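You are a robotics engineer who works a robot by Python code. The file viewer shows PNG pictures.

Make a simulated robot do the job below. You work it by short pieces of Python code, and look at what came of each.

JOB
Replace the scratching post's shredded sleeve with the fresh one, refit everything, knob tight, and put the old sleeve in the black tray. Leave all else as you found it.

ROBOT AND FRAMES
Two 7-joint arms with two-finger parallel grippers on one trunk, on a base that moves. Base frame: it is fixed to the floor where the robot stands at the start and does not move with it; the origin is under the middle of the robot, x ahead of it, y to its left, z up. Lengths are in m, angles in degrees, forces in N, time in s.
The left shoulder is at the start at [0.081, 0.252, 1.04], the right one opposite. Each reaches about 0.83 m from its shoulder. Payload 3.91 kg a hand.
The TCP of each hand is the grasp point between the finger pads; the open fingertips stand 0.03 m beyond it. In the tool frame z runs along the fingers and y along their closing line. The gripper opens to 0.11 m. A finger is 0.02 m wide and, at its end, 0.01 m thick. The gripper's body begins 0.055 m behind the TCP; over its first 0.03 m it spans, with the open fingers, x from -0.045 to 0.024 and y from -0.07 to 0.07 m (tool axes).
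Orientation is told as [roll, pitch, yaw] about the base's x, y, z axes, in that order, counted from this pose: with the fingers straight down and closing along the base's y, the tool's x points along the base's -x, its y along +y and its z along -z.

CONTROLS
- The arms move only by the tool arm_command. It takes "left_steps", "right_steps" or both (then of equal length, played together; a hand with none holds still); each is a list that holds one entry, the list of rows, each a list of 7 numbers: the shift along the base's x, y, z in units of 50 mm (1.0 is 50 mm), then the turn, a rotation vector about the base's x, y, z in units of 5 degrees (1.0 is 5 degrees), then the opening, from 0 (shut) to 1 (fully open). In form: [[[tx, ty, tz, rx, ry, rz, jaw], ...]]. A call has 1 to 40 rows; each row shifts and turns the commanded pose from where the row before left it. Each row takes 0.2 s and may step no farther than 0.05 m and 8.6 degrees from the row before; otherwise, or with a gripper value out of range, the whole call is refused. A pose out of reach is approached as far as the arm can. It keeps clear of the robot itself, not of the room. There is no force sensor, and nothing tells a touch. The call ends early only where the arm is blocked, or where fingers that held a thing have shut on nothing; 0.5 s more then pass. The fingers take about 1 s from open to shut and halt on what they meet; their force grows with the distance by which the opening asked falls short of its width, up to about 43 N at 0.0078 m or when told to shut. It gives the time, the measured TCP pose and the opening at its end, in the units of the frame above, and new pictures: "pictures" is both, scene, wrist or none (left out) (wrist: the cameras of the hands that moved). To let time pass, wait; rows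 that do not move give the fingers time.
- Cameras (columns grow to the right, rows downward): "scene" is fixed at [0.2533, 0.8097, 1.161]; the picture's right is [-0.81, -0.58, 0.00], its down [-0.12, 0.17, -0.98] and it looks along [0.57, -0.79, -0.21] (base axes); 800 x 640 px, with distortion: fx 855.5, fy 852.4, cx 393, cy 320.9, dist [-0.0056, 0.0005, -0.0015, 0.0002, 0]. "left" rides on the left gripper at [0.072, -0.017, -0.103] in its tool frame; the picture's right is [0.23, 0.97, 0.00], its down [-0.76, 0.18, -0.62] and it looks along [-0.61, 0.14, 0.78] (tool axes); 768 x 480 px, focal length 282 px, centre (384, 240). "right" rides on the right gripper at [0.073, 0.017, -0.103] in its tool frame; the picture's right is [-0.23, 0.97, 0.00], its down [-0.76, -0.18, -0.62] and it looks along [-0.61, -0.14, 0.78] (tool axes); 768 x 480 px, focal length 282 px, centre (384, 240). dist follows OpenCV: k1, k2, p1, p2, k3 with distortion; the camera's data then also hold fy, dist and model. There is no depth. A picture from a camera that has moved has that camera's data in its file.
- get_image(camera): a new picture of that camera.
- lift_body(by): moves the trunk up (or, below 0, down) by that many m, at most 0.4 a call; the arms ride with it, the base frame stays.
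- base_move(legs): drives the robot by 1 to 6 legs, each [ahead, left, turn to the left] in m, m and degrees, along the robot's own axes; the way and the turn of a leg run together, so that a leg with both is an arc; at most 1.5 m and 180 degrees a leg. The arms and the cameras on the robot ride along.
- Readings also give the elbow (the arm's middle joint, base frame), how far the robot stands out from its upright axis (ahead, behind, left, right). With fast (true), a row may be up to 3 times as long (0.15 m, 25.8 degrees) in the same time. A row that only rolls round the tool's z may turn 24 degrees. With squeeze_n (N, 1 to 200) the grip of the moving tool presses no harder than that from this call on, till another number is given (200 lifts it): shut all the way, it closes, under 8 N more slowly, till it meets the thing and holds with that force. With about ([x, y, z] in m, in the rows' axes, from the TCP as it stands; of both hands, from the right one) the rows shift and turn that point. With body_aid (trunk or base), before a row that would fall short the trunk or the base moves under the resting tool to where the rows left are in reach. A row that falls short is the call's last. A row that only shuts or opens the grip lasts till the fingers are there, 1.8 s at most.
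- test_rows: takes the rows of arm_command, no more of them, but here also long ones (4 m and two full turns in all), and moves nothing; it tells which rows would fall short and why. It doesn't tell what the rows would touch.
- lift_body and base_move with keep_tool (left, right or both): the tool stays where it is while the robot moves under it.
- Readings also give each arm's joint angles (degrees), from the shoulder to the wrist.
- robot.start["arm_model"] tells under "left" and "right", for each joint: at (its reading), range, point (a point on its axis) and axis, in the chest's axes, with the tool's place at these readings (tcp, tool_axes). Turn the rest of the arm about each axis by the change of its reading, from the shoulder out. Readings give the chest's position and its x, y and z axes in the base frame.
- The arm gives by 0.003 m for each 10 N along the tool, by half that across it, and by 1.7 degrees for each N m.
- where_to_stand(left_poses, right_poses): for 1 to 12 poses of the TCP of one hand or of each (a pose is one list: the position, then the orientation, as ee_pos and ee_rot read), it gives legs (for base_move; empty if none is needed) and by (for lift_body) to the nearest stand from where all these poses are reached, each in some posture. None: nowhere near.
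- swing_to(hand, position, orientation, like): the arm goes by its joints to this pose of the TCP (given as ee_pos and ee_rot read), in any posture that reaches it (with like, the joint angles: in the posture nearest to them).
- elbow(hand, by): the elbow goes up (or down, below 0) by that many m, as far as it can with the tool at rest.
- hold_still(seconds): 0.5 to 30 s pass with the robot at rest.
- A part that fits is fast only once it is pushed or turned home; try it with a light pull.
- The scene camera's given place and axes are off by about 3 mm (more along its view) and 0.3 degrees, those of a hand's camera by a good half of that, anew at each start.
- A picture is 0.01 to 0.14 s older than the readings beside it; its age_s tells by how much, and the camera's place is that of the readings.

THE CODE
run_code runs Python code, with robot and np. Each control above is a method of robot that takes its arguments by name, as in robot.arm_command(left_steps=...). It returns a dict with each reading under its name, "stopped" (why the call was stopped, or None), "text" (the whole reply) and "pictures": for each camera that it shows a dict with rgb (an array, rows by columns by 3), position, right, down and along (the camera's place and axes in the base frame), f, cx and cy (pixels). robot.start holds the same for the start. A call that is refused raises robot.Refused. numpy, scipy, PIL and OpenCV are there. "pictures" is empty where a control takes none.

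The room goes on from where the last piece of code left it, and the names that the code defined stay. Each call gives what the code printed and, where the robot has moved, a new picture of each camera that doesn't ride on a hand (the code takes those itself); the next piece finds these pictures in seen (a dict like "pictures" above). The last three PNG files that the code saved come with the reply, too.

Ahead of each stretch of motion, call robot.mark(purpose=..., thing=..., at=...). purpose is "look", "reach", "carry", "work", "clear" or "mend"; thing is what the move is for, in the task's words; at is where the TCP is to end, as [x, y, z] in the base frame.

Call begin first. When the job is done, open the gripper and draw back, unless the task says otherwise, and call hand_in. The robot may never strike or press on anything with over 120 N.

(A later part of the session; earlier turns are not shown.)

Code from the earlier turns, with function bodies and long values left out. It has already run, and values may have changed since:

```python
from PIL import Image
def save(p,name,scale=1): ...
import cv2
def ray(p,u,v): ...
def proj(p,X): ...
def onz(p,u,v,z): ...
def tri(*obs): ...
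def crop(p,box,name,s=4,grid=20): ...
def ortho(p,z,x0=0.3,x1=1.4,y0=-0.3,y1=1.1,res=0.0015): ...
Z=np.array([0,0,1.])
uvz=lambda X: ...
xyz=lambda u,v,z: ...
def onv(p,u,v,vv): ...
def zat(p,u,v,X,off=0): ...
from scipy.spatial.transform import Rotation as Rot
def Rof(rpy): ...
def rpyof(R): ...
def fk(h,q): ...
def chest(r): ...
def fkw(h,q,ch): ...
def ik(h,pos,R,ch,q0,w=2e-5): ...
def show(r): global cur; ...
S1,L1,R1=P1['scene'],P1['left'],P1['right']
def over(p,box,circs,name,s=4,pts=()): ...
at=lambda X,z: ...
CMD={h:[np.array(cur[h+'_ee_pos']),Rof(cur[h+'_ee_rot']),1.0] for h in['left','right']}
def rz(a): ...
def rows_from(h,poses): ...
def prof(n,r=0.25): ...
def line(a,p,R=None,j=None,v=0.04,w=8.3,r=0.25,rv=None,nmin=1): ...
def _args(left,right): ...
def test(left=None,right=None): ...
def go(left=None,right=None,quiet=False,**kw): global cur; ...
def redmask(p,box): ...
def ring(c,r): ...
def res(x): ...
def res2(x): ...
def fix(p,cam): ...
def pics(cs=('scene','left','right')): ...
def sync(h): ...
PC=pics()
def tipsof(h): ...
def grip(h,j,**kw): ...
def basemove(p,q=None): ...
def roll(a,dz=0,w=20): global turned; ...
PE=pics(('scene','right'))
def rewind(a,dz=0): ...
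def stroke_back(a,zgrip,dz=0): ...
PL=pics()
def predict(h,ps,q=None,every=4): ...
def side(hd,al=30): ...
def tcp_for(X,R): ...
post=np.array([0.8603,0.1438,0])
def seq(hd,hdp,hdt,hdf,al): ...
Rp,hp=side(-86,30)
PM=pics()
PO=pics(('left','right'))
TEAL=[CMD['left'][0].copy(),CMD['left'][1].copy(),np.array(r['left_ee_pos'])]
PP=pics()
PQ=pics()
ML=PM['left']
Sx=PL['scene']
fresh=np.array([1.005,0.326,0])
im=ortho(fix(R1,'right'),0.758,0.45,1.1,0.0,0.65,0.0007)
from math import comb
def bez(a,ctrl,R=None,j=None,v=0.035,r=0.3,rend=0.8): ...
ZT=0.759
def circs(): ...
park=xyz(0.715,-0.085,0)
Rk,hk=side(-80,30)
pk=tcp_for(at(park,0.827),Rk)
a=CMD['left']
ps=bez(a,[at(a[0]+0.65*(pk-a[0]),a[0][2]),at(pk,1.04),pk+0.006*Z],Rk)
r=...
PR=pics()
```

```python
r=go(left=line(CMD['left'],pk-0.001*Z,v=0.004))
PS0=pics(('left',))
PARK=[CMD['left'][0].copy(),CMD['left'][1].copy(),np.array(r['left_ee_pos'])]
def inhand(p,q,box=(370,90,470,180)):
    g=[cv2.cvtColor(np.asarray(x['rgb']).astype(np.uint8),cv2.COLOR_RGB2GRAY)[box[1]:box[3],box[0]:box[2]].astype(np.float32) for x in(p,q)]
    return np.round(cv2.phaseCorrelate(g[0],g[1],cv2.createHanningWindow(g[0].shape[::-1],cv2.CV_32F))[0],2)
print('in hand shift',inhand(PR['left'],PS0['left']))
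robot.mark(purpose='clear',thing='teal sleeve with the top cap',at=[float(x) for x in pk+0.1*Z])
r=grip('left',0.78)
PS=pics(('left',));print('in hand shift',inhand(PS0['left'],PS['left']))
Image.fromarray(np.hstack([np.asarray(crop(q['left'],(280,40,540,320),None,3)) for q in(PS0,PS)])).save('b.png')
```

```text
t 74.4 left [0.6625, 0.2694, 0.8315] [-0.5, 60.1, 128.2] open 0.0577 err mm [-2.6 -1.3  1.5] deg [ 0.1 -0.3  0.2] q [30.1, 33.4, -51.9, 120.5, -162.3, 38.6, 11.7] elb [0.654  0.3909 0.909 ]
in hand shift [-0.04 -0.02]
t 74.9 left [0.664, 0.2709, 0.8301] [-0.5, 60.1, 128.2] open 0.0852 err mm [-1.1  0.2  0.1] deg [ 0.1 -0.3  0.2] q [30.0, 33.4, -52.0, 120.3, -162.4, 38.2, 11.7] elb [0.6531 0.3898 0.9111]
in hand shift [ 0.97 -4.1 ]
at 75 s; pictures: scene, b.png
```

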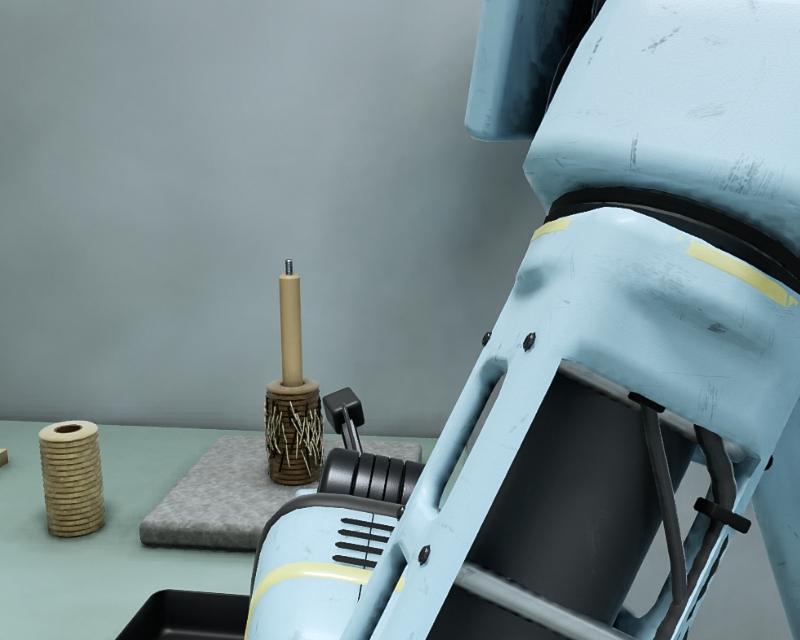

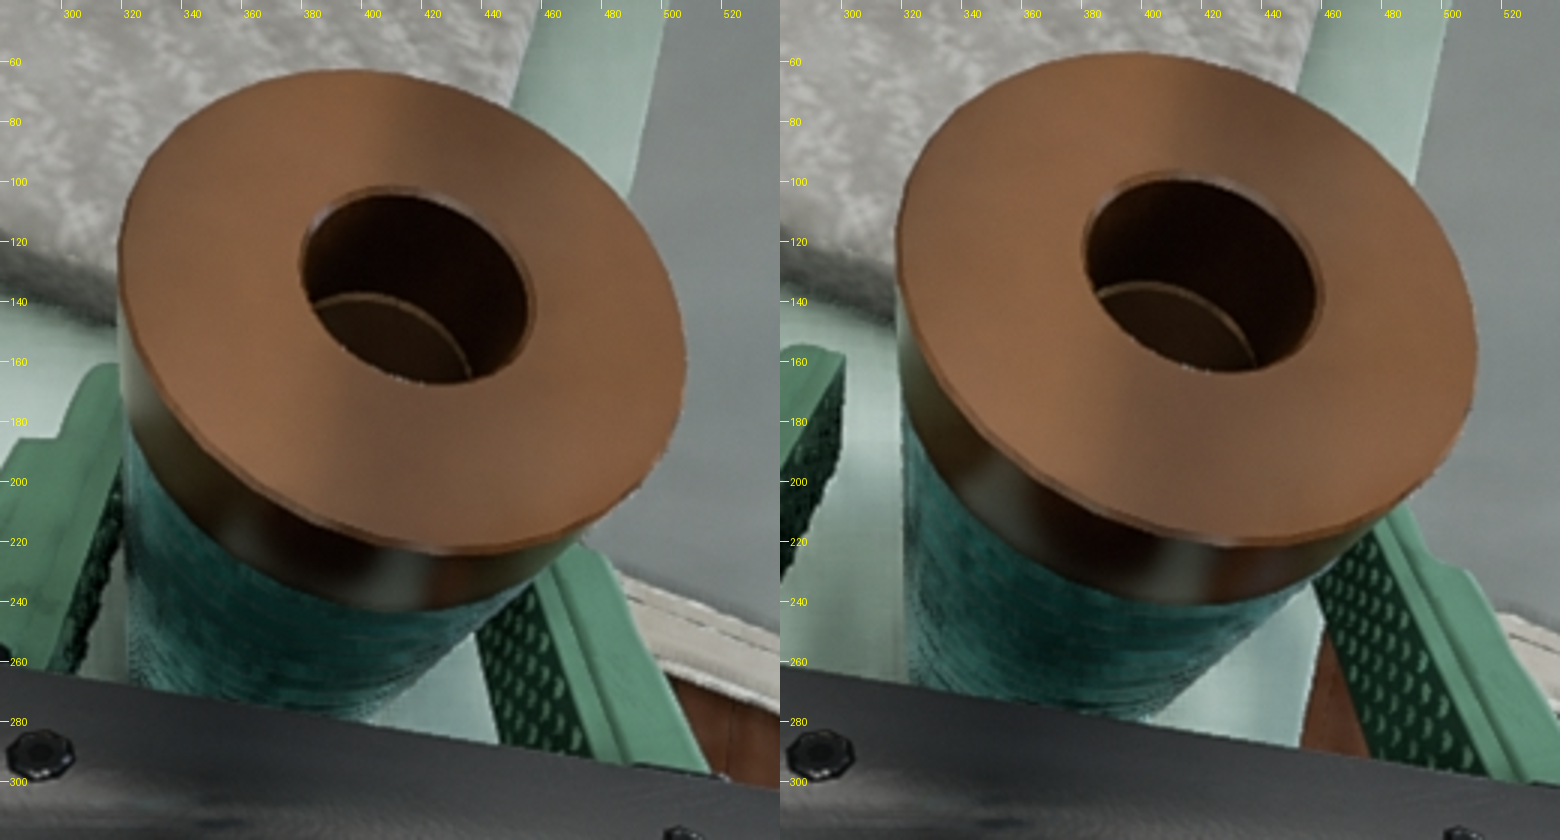

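```python
from scipy.interpolate import splev
def spl(a,ctrl,R=None,j=None,v=0.035,r=0.25,r0=0.0,r1=0.8):
    Pn=np.array([a[0]]+[np.array(c,float) for c in ctrl]);k=2;m=len(Pn)
    kn=np.r_[[0]*k,np.linspace(0,1,m-k+1),[1]*k];C=np.array(splev(np.linspace(0,1,600),(kn,list(Pn.T),k))).T
    s=np.r_[0,np.cumsum(np.linalg.norm(np.diff(C,axis=0),axis=1))];n=2
    rv=Rot.from_matrix((a[1] if R is None else R)@a[1].T).as_rotvec(degrees=True);j=a[2] if j is None else j
    while True:
        kk=prof(n,r);d=np.diff(np.r_[0,kk]).max()
        if d*s[-1]<=v and d*np.linalg.norm(rv)/(r1-r0)<8.3: break
        n+=1
    f=lambda x:float(np.clip((x-r0)/(r1-r0),0,1))
    return [[np.array([np.interp(x*s[-1],s,C[:,i]) for i in range(3)]),Rot.from_rotvec(rv*f(x),degrees=True).as_matrix()@a[1],a[2]+(j-a[2])*f(x)] for x in kk]
def handpts(j):
    o=max(j*0.11,0.058)/2;g=lambda a,b,n:np.linspace(a,b,n)
    F=[[x,s*y,z] for s in(-1,1) for x in(-.01,0,.01) for y in(o,o+.014) for z in g(-.055,.03,10)]
    B=[[x,y,z] for x in g(-.045,.024,6) for y in g(-.07,.07,12) for z in(-.055,-.07,-.085,-.1)]
    W=[[.055*np.cos(t),.055*np.sin(t),z] for t in g(0,6.28,16) for z in g(-.11,-.24,8)]
    Cm=[[.072+x,-.017+y,-.11+z] for x in(-.02,.03) for y in(-.02,.02) for z in(-.03,.02)]
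    return np.array(F+B+W+Cm)
def clear(ps,obs):
    for n,(c,rad,top) in obs.items():
        ds=[]
        for p,R,j in ps:
            X=handpts(j)@R.T+p;dr=np.linalg.norm(X[:,:2]-np.array(c)[:2],axis=1)-rad;dz=X[:,2]-top
            ds.append(np.where((dr>0)&(dz>0),np.hypot(dr,dz),np.maximum(dr,dz)).min())
        print(n,np.round(np.array(ds)*1000).astype(int))
a=CMD['left'];pg=tcp_for(at(post,0.865),Rp)
ps=spl(a,[at(a[0]-0.01*hk,0.91),at(a[0]-0.005*hk,0.96),at(pg-0.06*hp,0.955),pg-0.045*hp+0.02*Z,pg],Rp,0.8,r0=.3)
clear(ps,dict(teal=(park,.029,.883),old=(post,.032,.897),rod=(post,.011,1.032)));predict('left',ps)
test(left=ps)
```

```text
teal [14 14 14 22 45 56 63 62 58 58 39 41 52 52]
old [160 162 165 168 159 132 105  79  55  33  17  12  12  12]
rod [181 183 186 188 173 142 111  82  58  44  38  33  32  23]
3 [  36.   35.  -49.  134. -157.   54.   16.] e 0.0000 elb [0.685 0.386 0.925] wr [0.684 0.092 1.018]
7 [  55.   24.  -50.  114. -142.   54.    7.] e 0.0000 elb [0.742 0.289 0.946] wr [ 0.763 -0.001  1.051]
11 [  61.   13.  -55.   84. -132.   39.   -9.] e 0.0000 elb [0.74  0.213 0.954] wr [ 0.811 -0.086  0.979]
13 [  63.    8.  -56.   76. -131.   36.  -12.] e 0.0000 elb [0.735 0.187 0.958] wr [ 0.813 -0.112  0.964]
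test: every row is in reach
at 75 s; pictures: scene
```

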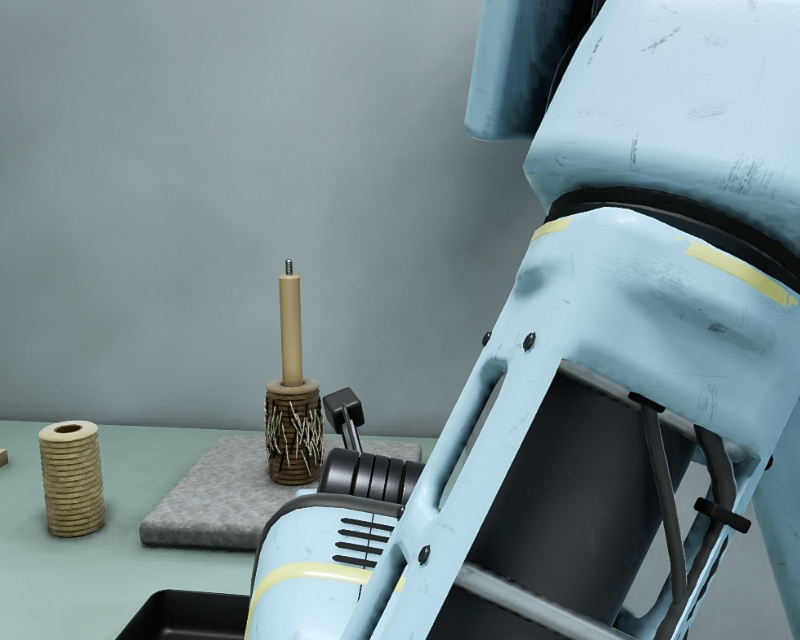

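```python
robot.mark(purpose='reach',thing='shredded sleeve',at=[float(x) for x in pg])
ps=spl(a,[at(a[0]-0.01*hk,0.91),at(a[0]-0.005*hk,0.96),at(pg-0.06*hp,0.955),pg-0.045*hp+0.02*Z,pg],Rp,0.8,r0=.3,v=0.03)
r=go(left=ps)
PT=pics()
over(PT['left'],(184,0,584,340),circs(),'a.png',3,tipsof('left'));over(PT['right'],(300,0,620,170),circs(),'b.png',4,tipsof('left'))
```

```text
t 78.6 left [0.8571, 0.1494, 0.8674] [-0.1, 60.3, 122.7] open 0.0883 err mm [ 0.5 -0.2 -1.6] deg [-0.2 -0.2  0.4] q [60.3, 6.8, -52.8, 75.9, -132.3, 37.6, -14.8] elb [0.7239 0.1833 0.9512]
at 79 s; pictures: scene, a.png, b.png
```

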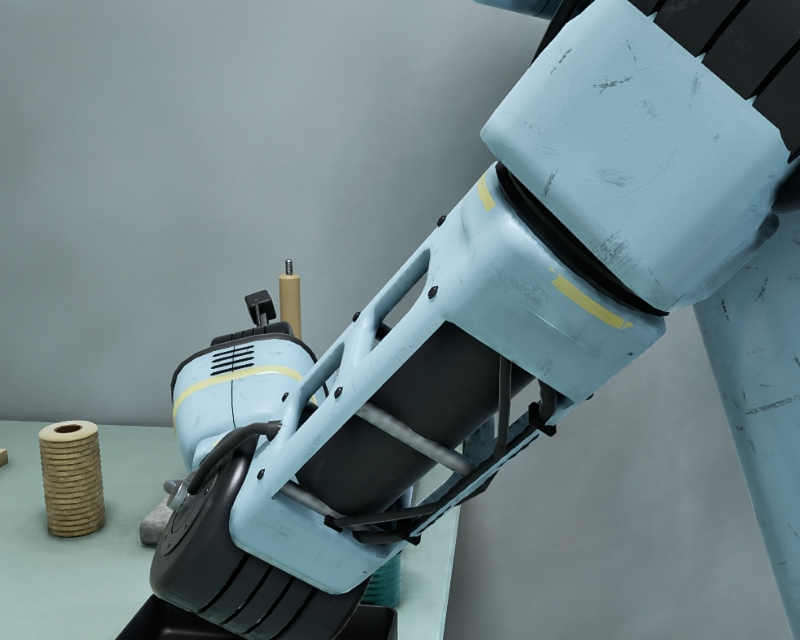

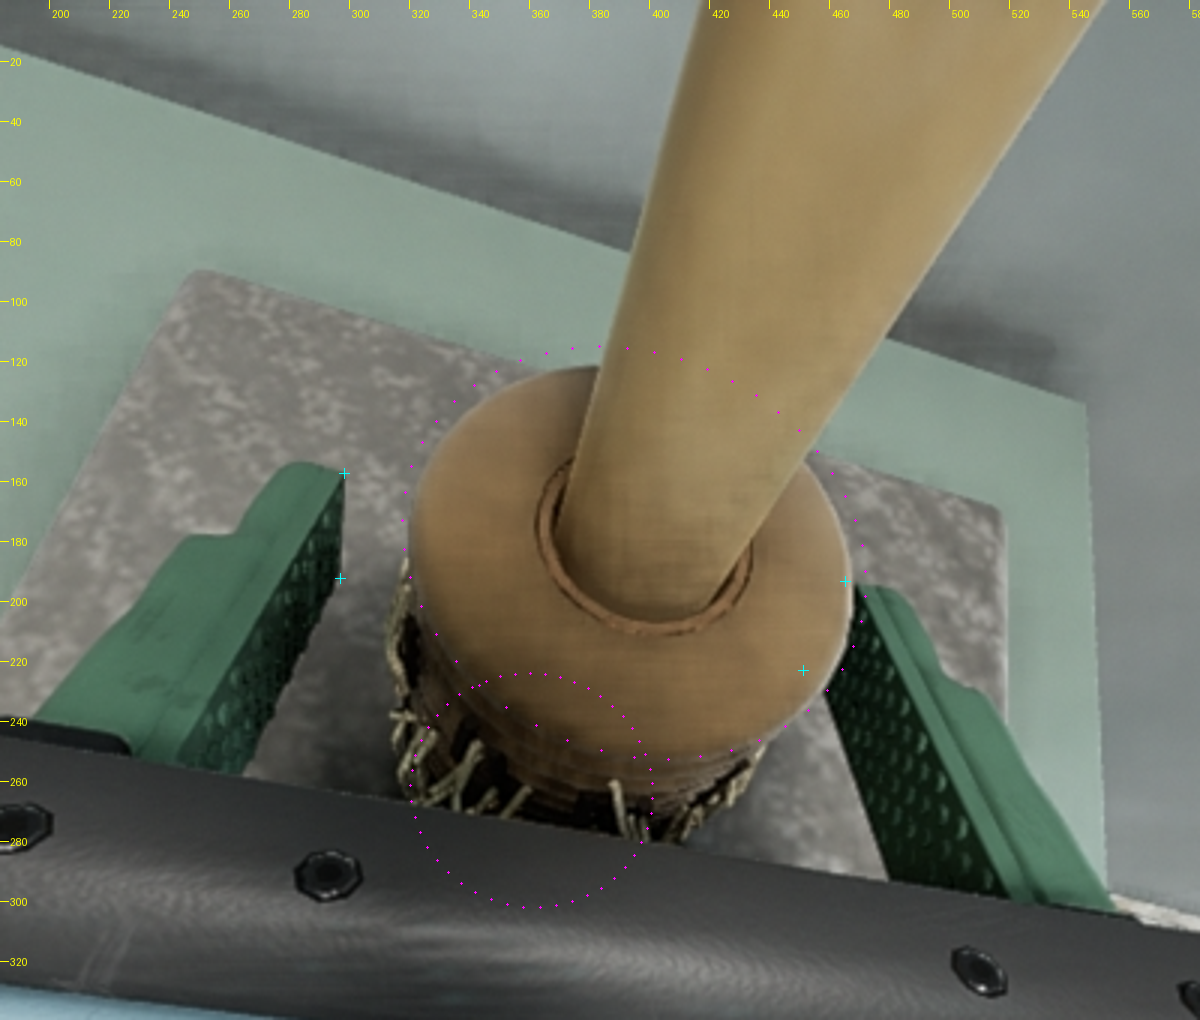

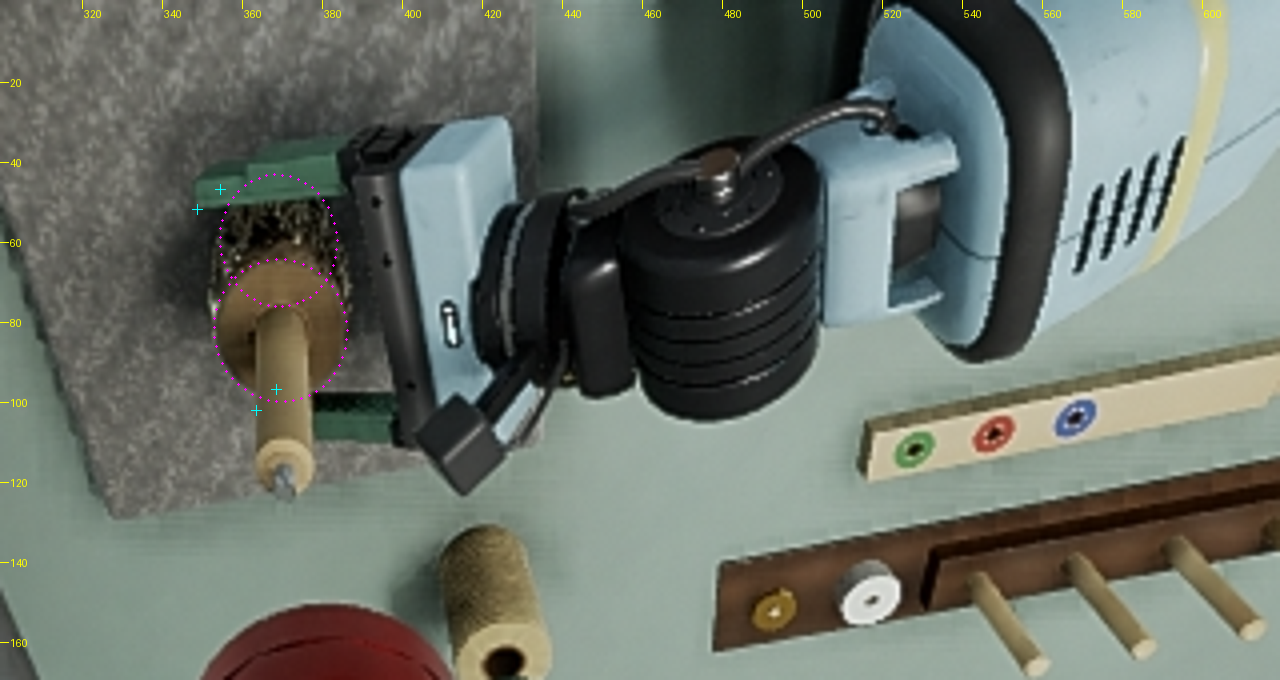

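```python
r=grip('left',0)
PU=pics(('left','right'))
OLD=[CMD['left'][0].copy(),CMD['left'][1].copy(),np.array(r['left_ee_pos'])]
robot.mark(purpose='carry',thing='shredded sleeve',at=[float(x) for x in xyz(0.80,0.08,0.842)])
r=go(left=line(CMD['left'],OLD[0]+0.03*Z,v=0.015))
PU1=pics(('left','right'))
bs=inhand(PU['right'],PU1['right'],(300,60,345,135));print('base',bs,'hand',inhand(PU['left'],PU1['left'],(300,200,380,262)))
if np.abs(bs).max()<0.5:
    r=go(left=line(CMD['left'],OLD[0]+0.256*Z,v=0.02,r=0.15))
PV=pics();basemove(PV['scene'])
Image.fromarray(np.hstack([np.asarray(crop(q['left'],(280,80,520,300),None,3)) for q in(PU,PV)])).save('b.png')
crop(PV['scene'],(230,200,350,320),'a.png',7,10);crop(PV['right'],(300,0,500,190),'c.png',5)
```

```text
t 80.3 left [0.8573, 0.149, 0.8678] [-0.1, 59.9, 122.7] open 0.0572 err mm [ 0.7 -0.6 -1.2] deg [0.1 0.  0.4] q [60.5, 6.7, -52.8, 75.9, -132.6, 38.1, -14.5] elb [0.7239 0.1833 0.9512]
t 81.3 left [0.8561, 0.1491, 0.8996] [0.3, 59.7, 122.9] open 0.0572 err mm [-0.5 -0.5  0.6] deg [0.2 0.3 0.2] q [61.9, 7.2, -51.7, 79.8, -133.9, 42.3, -11.2] elb [0.7332 0.1837 0.9583]
base [0.5  0.51] hand [-0.08 -0.24]
base shift px [array([-53.4 ,  25.05,   0.01]), array([3.28, 8.02, 0.27]), array([ 7.2 , 11.39,  0.19])]
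at 81 s; pictures: scene, b.png, a.png, c.png
```

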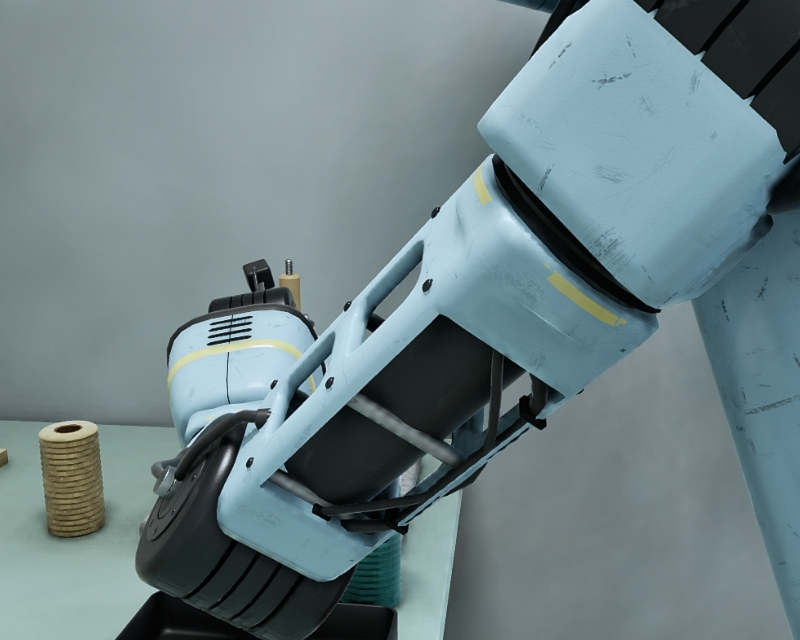

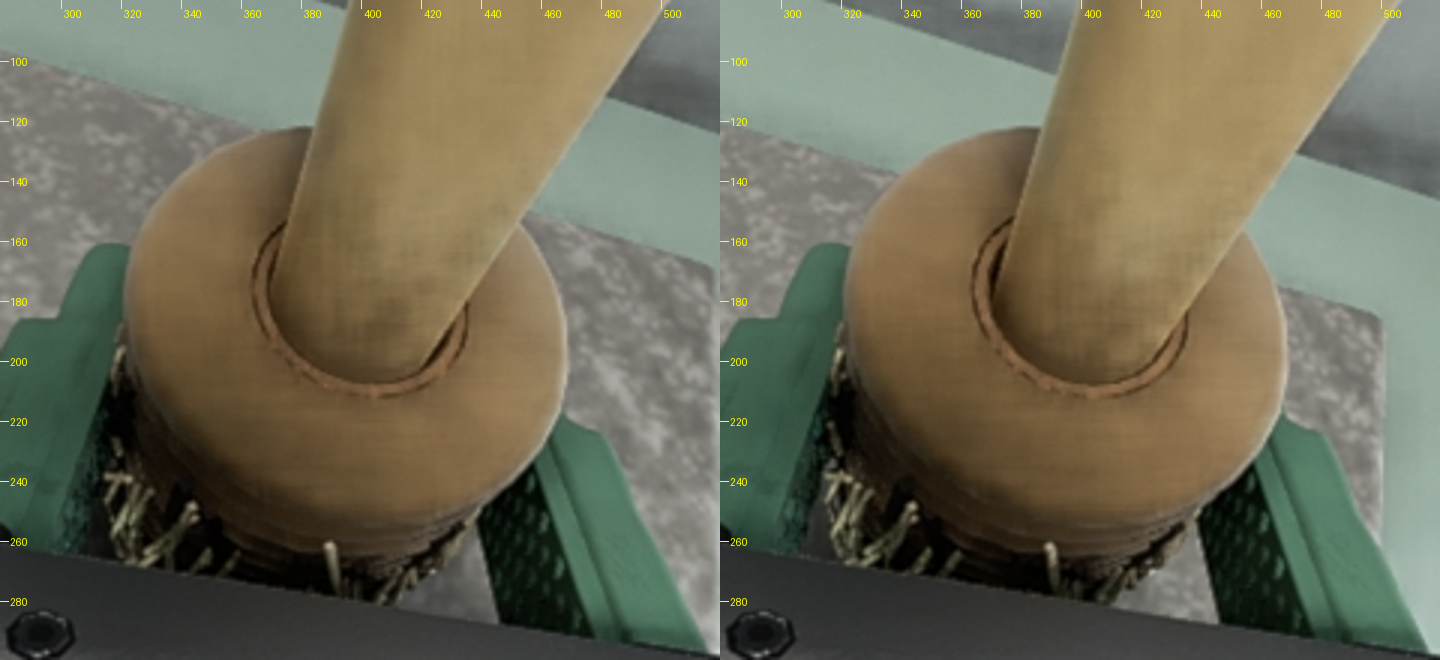

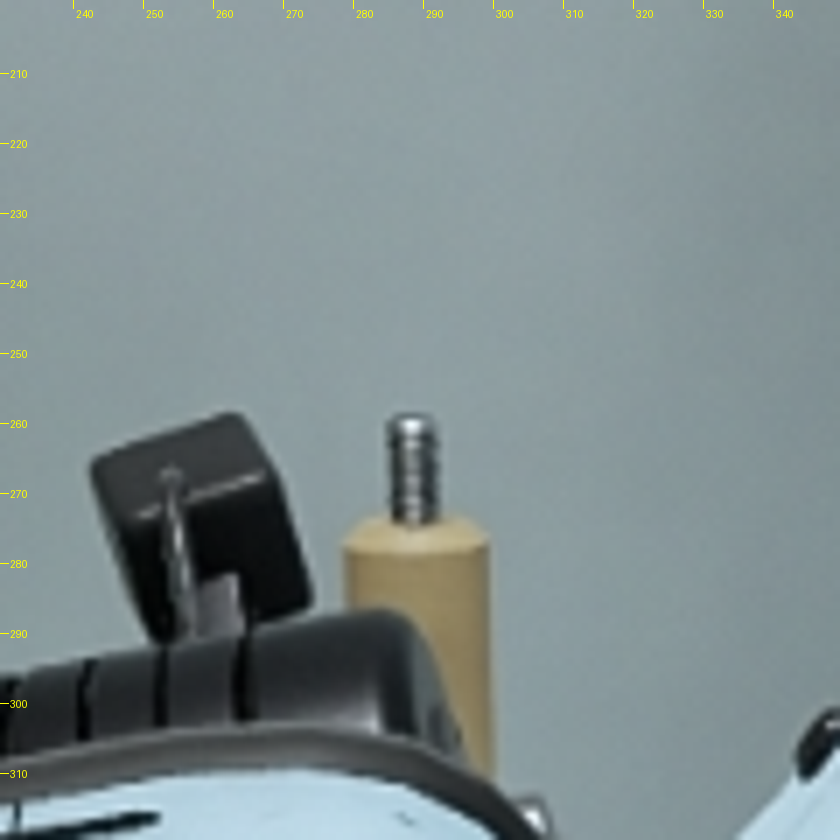

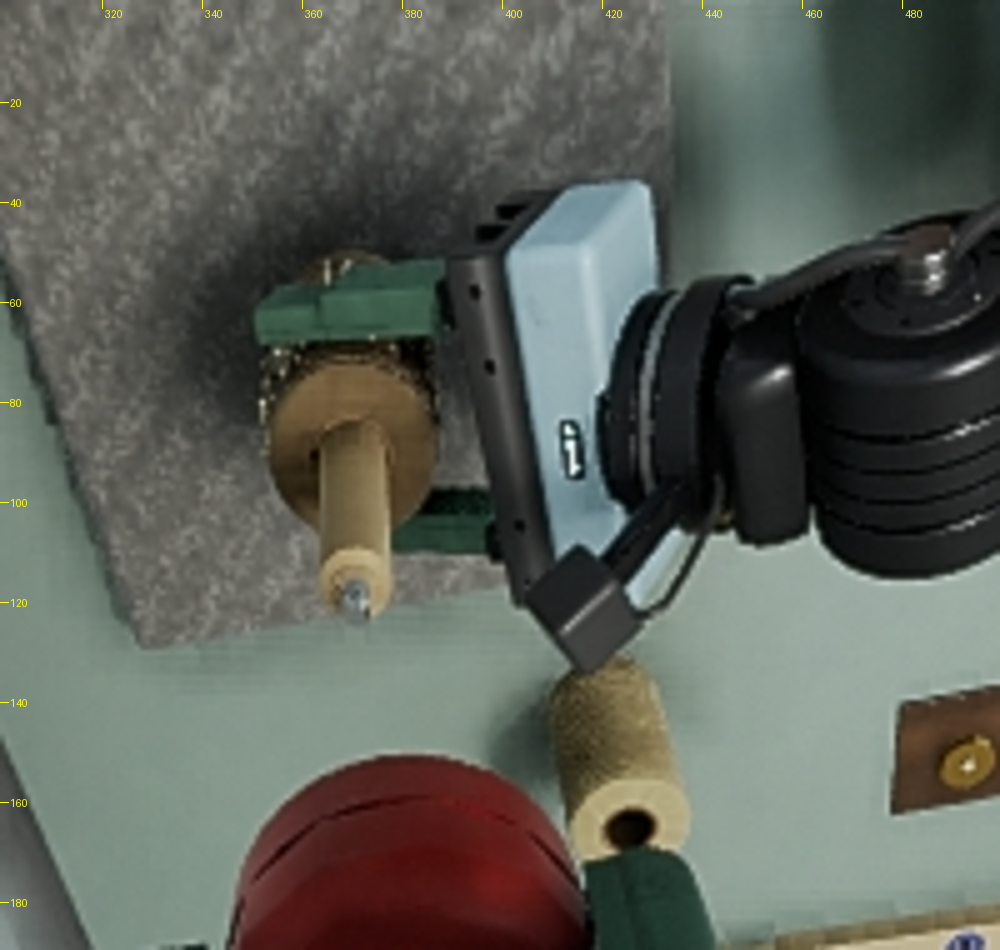

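```python
r=go(left=line(CMD['left'],OLD[0]+0.256*Z,v=0.02,r=0.15))
PV=pics();basemove(PV['scene'])
OLD_UP=[CMD['left'][0].copy(),np.array(r['left_ee_pos'])]
Image.fromarray(np.hstack([np.asarray(crop(q['left'],(280,80,520,300),None,3)) for q in(PU,PV)])).save('b.png')
crop(PV['scene'],(230,200,350,320),'a.png',7,10);crop(PV['right'],(300,0,500,190),'c.png',5)
for X in[(0.772,0.41),(0.705,0.548),(0.61,0.33),(0.54,0.467)]: print(uvz(np.array([*X,0])))
for hd in(-70,-85):
    tray=xyz(0.815,0.085,0);Rt,ht=side(hd,30);pt=tcp_for(at(tray,0.838),Rt);a=CMD['left']
    ps=spl(a,[at(a[0]+0.3*(pt-a[0]),a[0][2]),at(pt,0.97),pt+0.006*Z],Rt)
    print(hd);predict('left',ps,every=3)
```

```text
t 84.4 left [0.8566, 0.15, 1.1256] [0.0, 59.7, 122.7] open 0.0572 err mm [0.  0.4 0.6] deg [0.3 0.2 0.3] q [81.1, 5.4, -44.4, 91.4, -130.1, 67.3, 3.5] elb [0.7861 0.1412 1.0495]
base shift px [array([ 1.02, -0.28,  0.88]), array([-2.42,  7.54,  0.07]), array([-0.79, -0.89,  0.48])]
[ 0.8741 -0.0065  0.    ]
[0.8808 0.1467 0.    ]
[0.6935 0.0002 0.    ]
[0.6971 0.154  0.    ]
-70
2 [  77.   12.  -43.  102. -130.   70.    7.] e 0.0000 elb [0.793 0.184 1.031] wr [ 0.806 -0.063  1.216]
5 [  67.   25.  -38.  121. -130.   73.   12.] e 0.0000 elb [0.787 0.273 0.997] wr [0.792 0.032 1.19 ]
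8 [  51.   39.  -30.  133. -130.   67.   12.] e 0.0000 elb [0.751 0.379 0.977] wr [0.777 0.12  1.144]
11 [  27.   53.  -20.  138. -132.   51.   10.] e 0.0000 elb [0.687 0.482 0.99 ] wr [0.763 0.196 1.08 ]
14 [   9.   57.  -17.  132. -136.   32.    3.] e 0.0000 elb [0.639 0.526 1.005] wr [0.757 0.24  0.992]
17 [   7.   56.  -22.  125. -137.   24.   -2.] e 0.0000 elb [0.63  0.523 0.996] wr [0.756 0.246 0.943]
-85
2 [  77.   12.  -42.  102. -128.   70.    5.] e 0.0000 elb [0.794 0.185 1.032] wr [ 0.811 -0.062  1.216]
5 [  67.   26.  -37.  118. -123.   71.    5.] e 0.0000 elb [0.79  0.277 1.001] wr [0.808 0.034 1.19 ]
8 [  52.   41.  -29.  129. -117.   64.   -0.] e 0.0000 elb [0.755 0.385 0.985] wr [0.805 0.125 1.144]
11 [  30.   55.  -19.  132. -109.   49.  -14.] e 0.0000 elb [0.698 0.484 1.002] wr [0.802 0.204 1.08 ]
14 [  13.   59.  -16.  125. -100.   35.  -34.] e 0.0000 elb [0.655 0.522 1.011] wr [0.8   0.25  0.992]
17 [ 11.  55. -19. 119. -96.  32. -45.] e 0.0000 elb [0.641 0.516 0.994] wr [0.8   0.256 0.943]
at 84 s; pictures: scene, b.png, a.png, c.png
```

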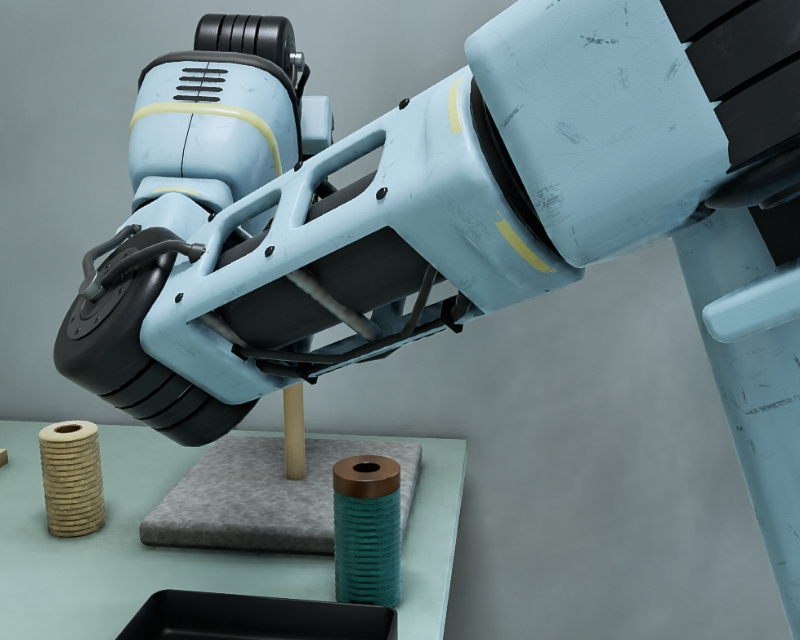

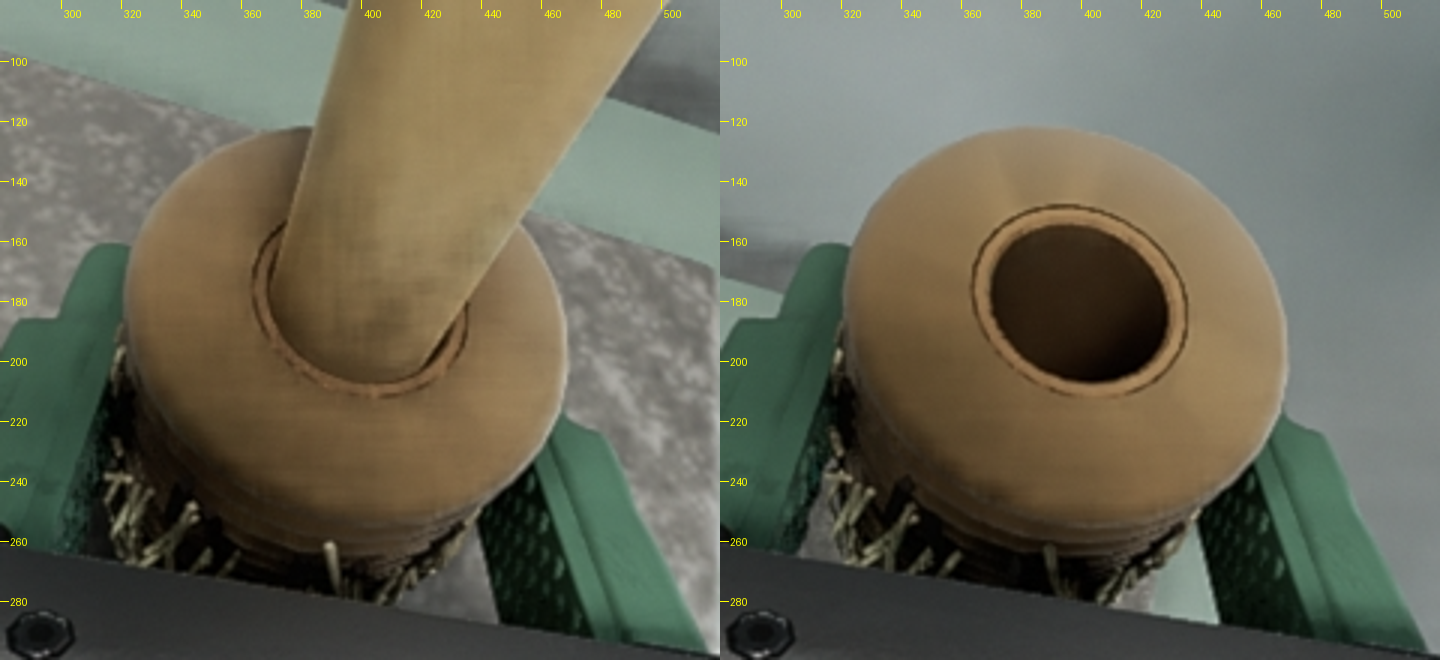

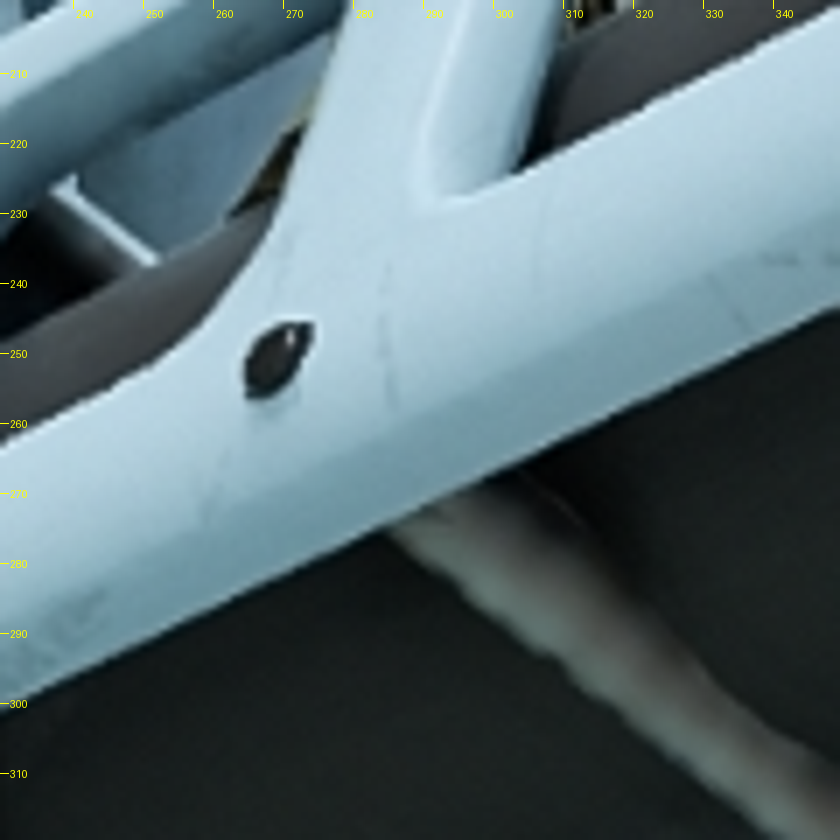

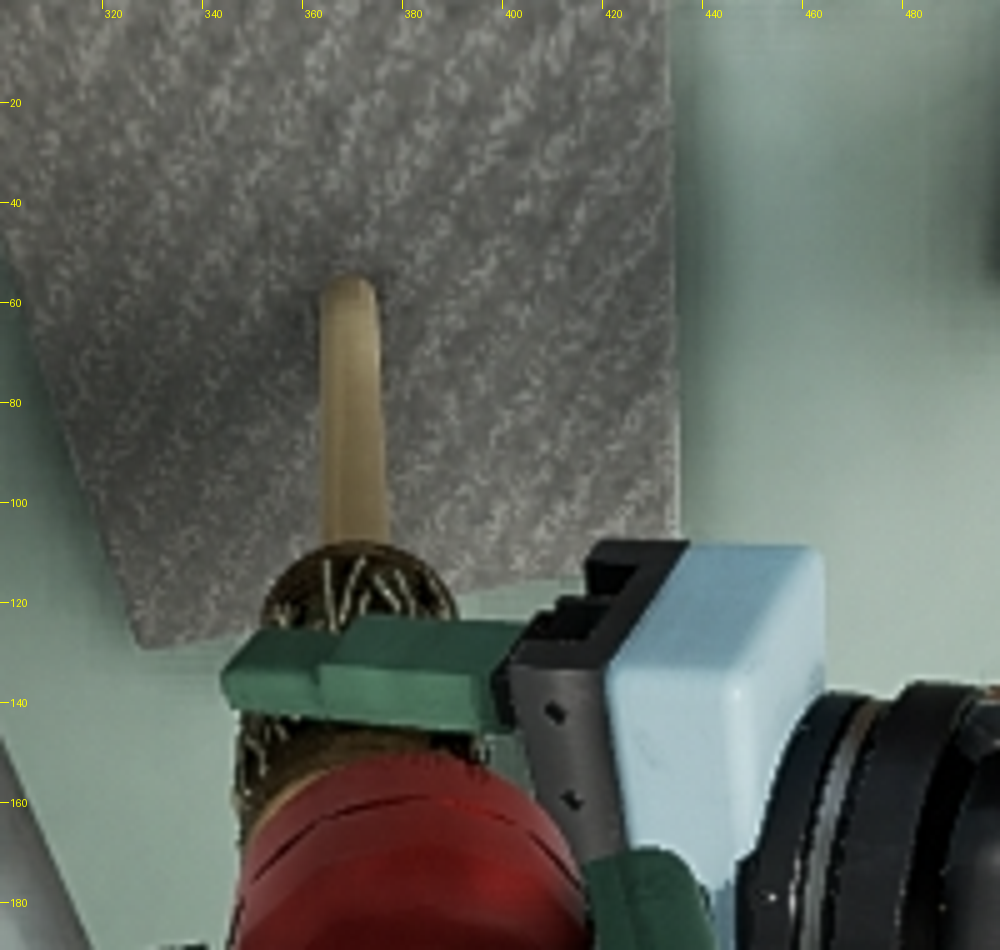

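```python
tray=xyz(0.815,0.068,0);Rt,ht=side(-72,30);pt=tcp_for(at(tray,0.838),Rt);a=CMD['left']
robot.mark(purpose='carry',thing='shredded sleeve',at=[float(x) for x in pt])
ps=spl(a,[at(a[0]+0.3*(pt-a[0]),a[0][2]),at(pt,0.97),pt+0.008*Z],Rt,v=0.04)
if test(left=ps): r=go(left=ps)
PW=pics()
over(PW['left'],(84,0,684,340),[(at(tray,.762),.029)],'a.png',2);over(PW['right'],(440,0,768,170),[(at(tray,.762),.029)],'b.png',4)
```

```text
test: every row is in reach
t 87.7 left [0.6798, 0.4531, 0.8495] [-0.7, 60.1, 135.9] open 0.0572 err mm [ 0.2  0.9 -0.5] deg [ 0.2 -0.3  0.1] q [12.7, 55.2, -26.3, 124.5, -136.4, 25.6, -2.0] elb [0.6466 0.5107 0.994 ]
at 88 s; pictures: scene, a.png, b.png
```

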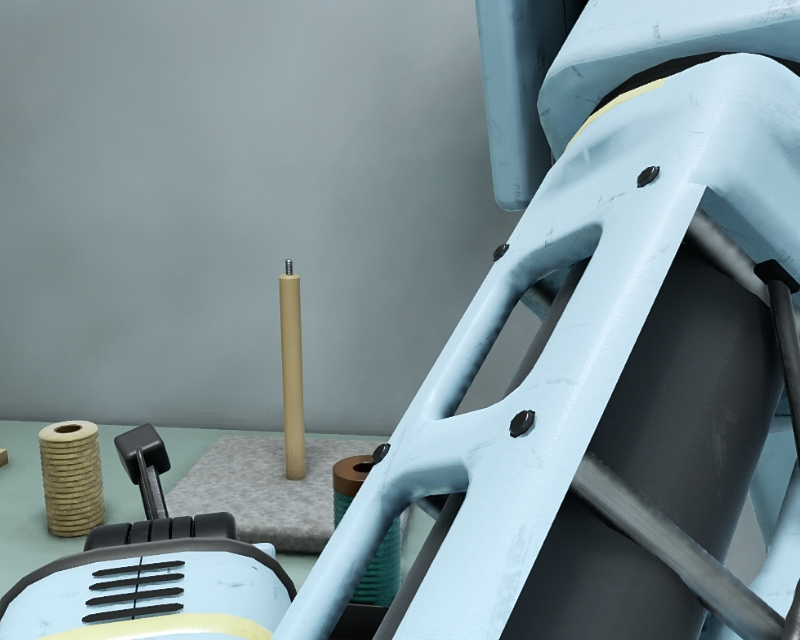

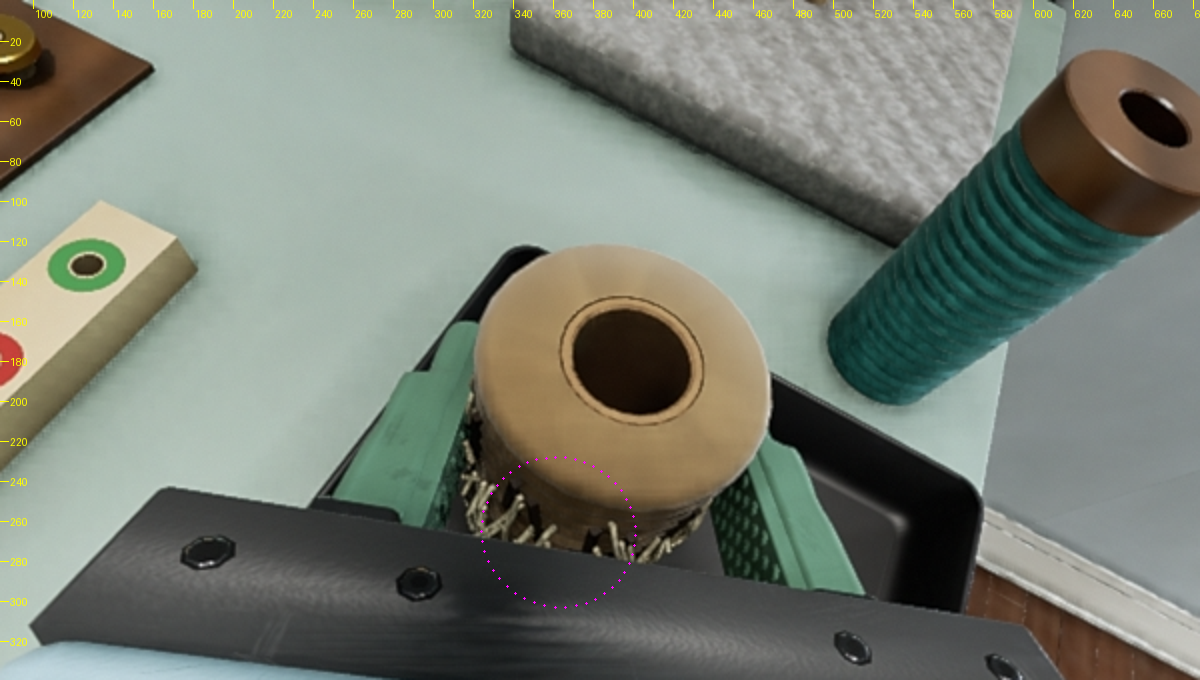

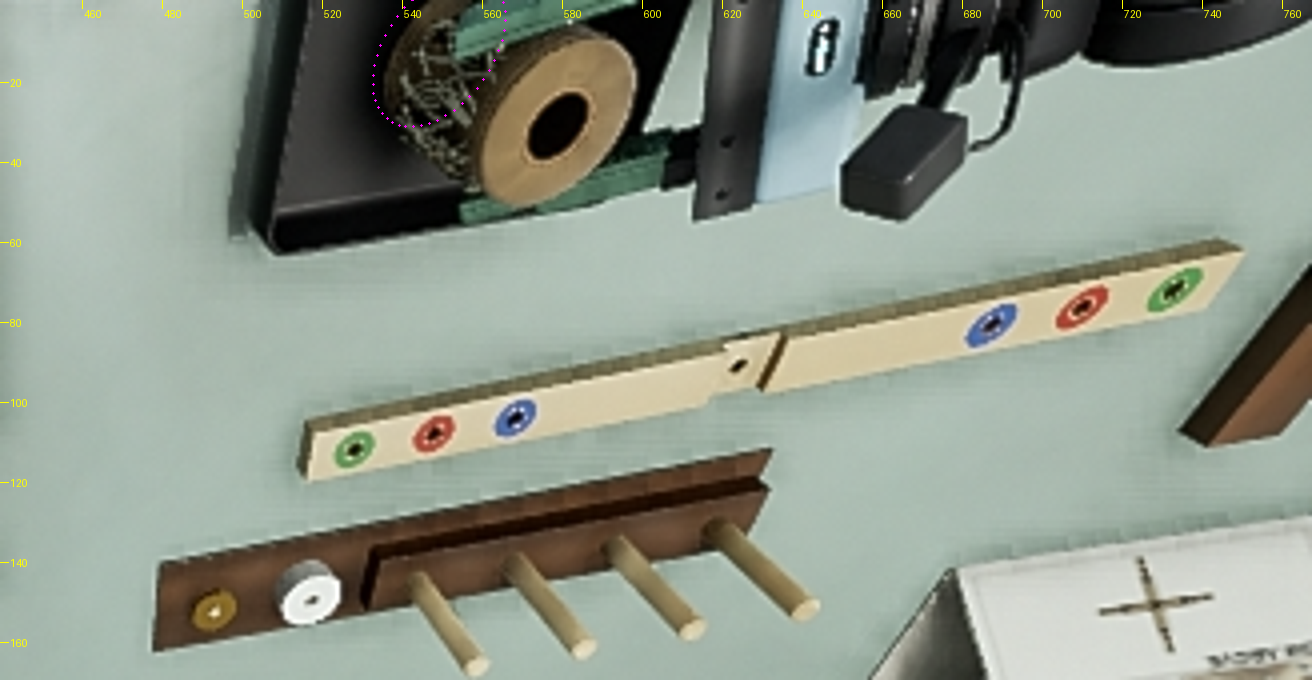

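```python
r=go(left=line(CMD['left'],pt-0.0008*Z,v=0.004))
PX0=pics(('left',))
robot.mark(purpose='clear',thing='shredded sleeve',at=[float(x) for x in pt+0.09*Z])
r=grip('left',0.82)
PX=pics(('left','right'));print('in hand shift',inhand(PW['left'],PX0['left'],(350,136,450,226)),inhand(PX0['left'],PX['left'],(350,136,450,226)))
Image.fromarray(np.hstack([np.asarray(crop(q['left'],(280,80,520,300),None,3)) for q in(PX0,PX)])).save('b.png')
pegs=[]
for (a1,b1),(a2,b2) in zip([(476,665),(583,648),(692,628),(805,606)],[(669,281),(728,264),(793,248),(860,231)]):
    X,e=tri((PW['right'],440+a1/4-.5,b1/4-.5),(L1,a2/1.5-.5,b2/1.5-.5));pegs.append(X);print(uvz(X),e)
print(uvz(fresh))
```

```text
t 88.5 left [0.6795, 0.4524, 0.8442] [-0.3, 60.1, 136.2] open 0.0572 err mm [-0.1  0.2  3. ] deg [ 0.  -0.2  0.1] q [12.9, 54.8, -27.0, 123.4, -136.0, 24.7, -2.8] elb [0.6465 0.5084 0.9905]
t 89.3 left [0.6802, 0.4529, 0.8394] [-0.2, 60.0, 136.4] open 0.0905 err mm [ 0.6  0.7 -1.8] deg [ 0.1 -0.1  0.2] q [13.0, 54.7, -27.4, 123.0, -136.0, 24.4, -3.1] elb [0.6438 0.5093 0.9884]
in hand shift [-0.01 -0.01] [ 0.54 -4.22]
[1.0962 0.1219 0.8746] [0.00042662898326546636, 0.0004266289832655014]
[1.0918 0.1794 0.8784] [0.00024200790511352173, 0.00024200790511376465]
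[1.0933 0.2419 0.8744] [0.0002381568717318197, 0.00023815687173200792]
[1.0932 0.3041 0.8715] [0.0012318711306785089, 0.0012318711306785412]
[ 1.0391 -0.1912  0.    ]
at 89 s; pictures: scene, b.png
```

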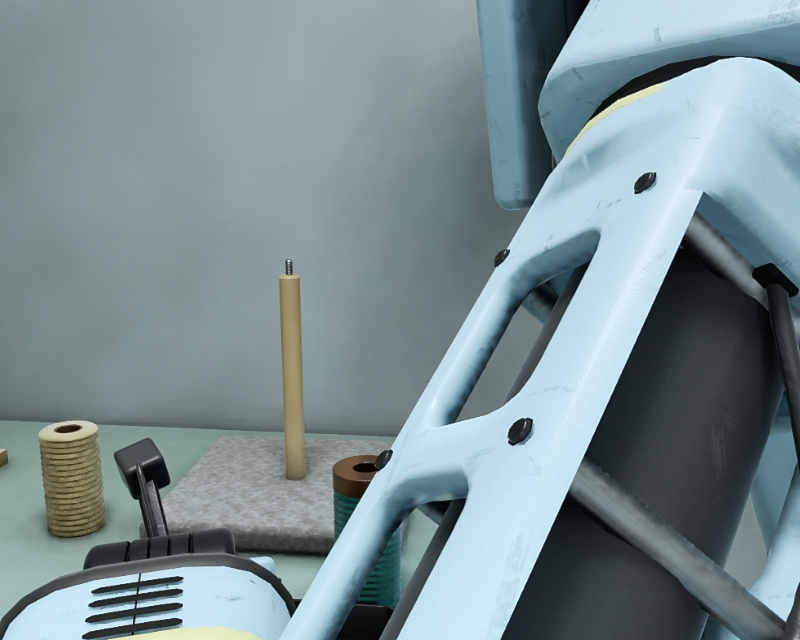

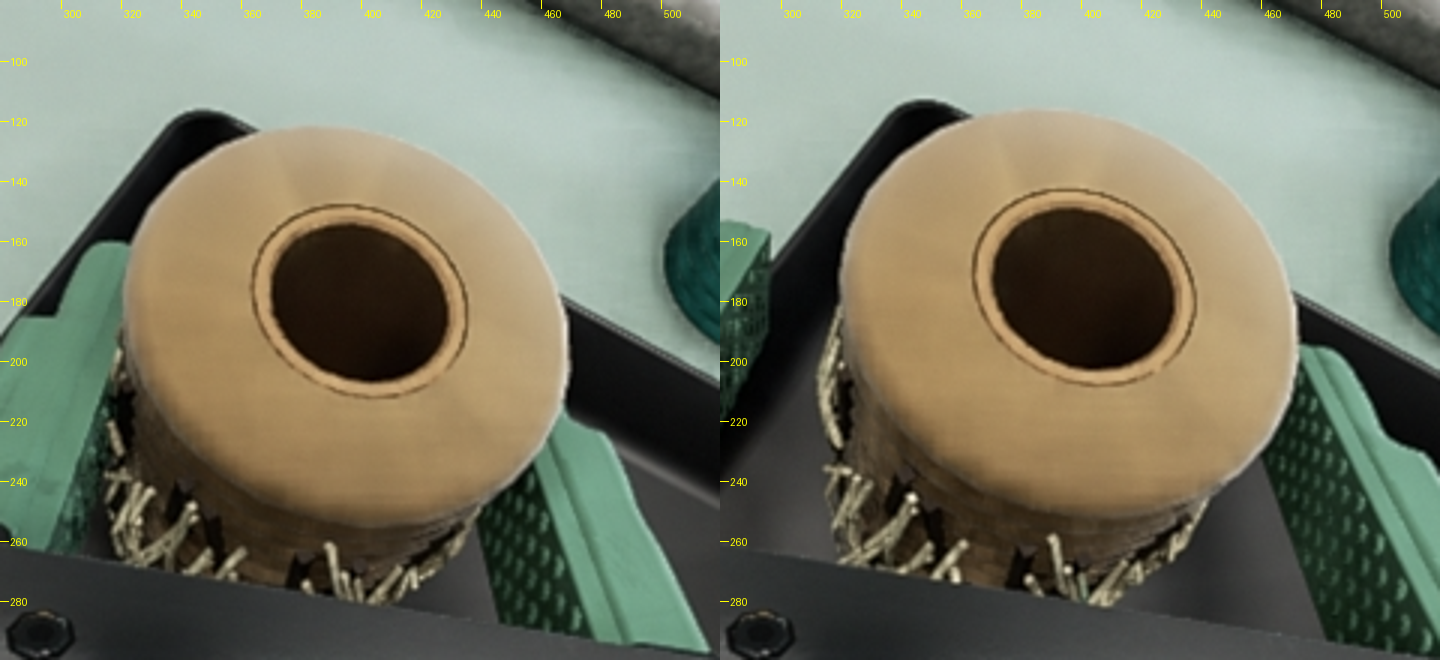

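```python
def armclear(ps,obs,q=None,h='left'):
    q=np.array(cur[h+'_joint angles'] if q is None else q,float);c=chest(cur);out={n:[] for n in obs};ez=[]
    t=np.linspace(0,1,12);rad=np.interp(t,[0,.1,.2,.45,.6,.85,1],[.055,.06,.075,.07,.05,.06,.072])
    for p,R,j in ps:
        q,e,pts=ik(h,np.array(p),R,c,q);X=pts[5]+t[:,None]*(pts[3]-pts[5]);ez.append(pts[3][2])
        for n,(cc,r_,top) in obs.items():
            dr=np.maximum(0,np.linalg.norm(X[:,:2]-np.array(cc)[:2],axis=1)-r_);dz=np.maximum(0,X[:,2]-top)
            out[n].append((np.hypot(dr,dz)-rad).min())
    for n in out: print('arm',n,np.round(np.array(out[n])*1000).astype(int))
    print('elbow z',np.round(ez,2),'q',np.round(q));return q
fresh=np.array([1.0055,0.3258,0])
Rf,hf=side(-72,30);pf=tcp_for(at(fresh,0.835),Rf);a=CMD['left']
pre=pf-0.05*hf+0.06*Z
ps=spl(a,[at(a[0],0.92),at(a[0]+0.15*(pre-a[0]),0.955),at(a[0]+0.8*(pre-a[0]),0.94),pre],Rf,0.78)
OBS=dict(teal=(park,.029,.883),old=(tray,.032,.872),fresh=(fresh,.029,.867),peg=(pegs[0],.008,.88))
ps2=ps+line(ps[-1],pf,v=0.02)
clear(ps2,OBS);armclear(ps2,OBS);test(left=ps2)
```

```text
teal [ 94  94  93  99 100 104 114 131 136 145 159 171 178 182 182 184 187 191
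 194]
old [ 13  13  15  38  58  66  66  67  78  89 102 118 123 124 121 116 111 108
 108]
fresh [272 272 269 263 240 210 181 151 123  94  66  44  33  28  22  15  14  14
  14]
peg [217 217 216 212 203 185 166 152 143 135 130 130 133 136 136 131 127 122
 121]
arm teal [242 247 254 260 254 243 233 225 215 205 198 192 187 184 179 169 160 149
 144]
arm old [103 112 128 143 142 133 117 104  94  84  75  68  63  60  54  45  37  30
  28]
arm fresh [428 431 434 432 411 382 352 322 292 261 230 203 185 176 166 147 130 112
 102]
arm peg [295 298 303 305 289 266 243 221 197 176 155 140 130 126 123 119 118 118
 119]
elbow z [0.99 1.   1.01 1.01 1.   0.98 0.98 0.97 0.97 0.97 0.97 0.98 0.98 0.98
 0.98 0.98 0.99 0.99 0.99] q [  70.    8.  -38.   42. -104.   34.  -51.]
test: every row is in reach
at 89 s; pictures: scene
```

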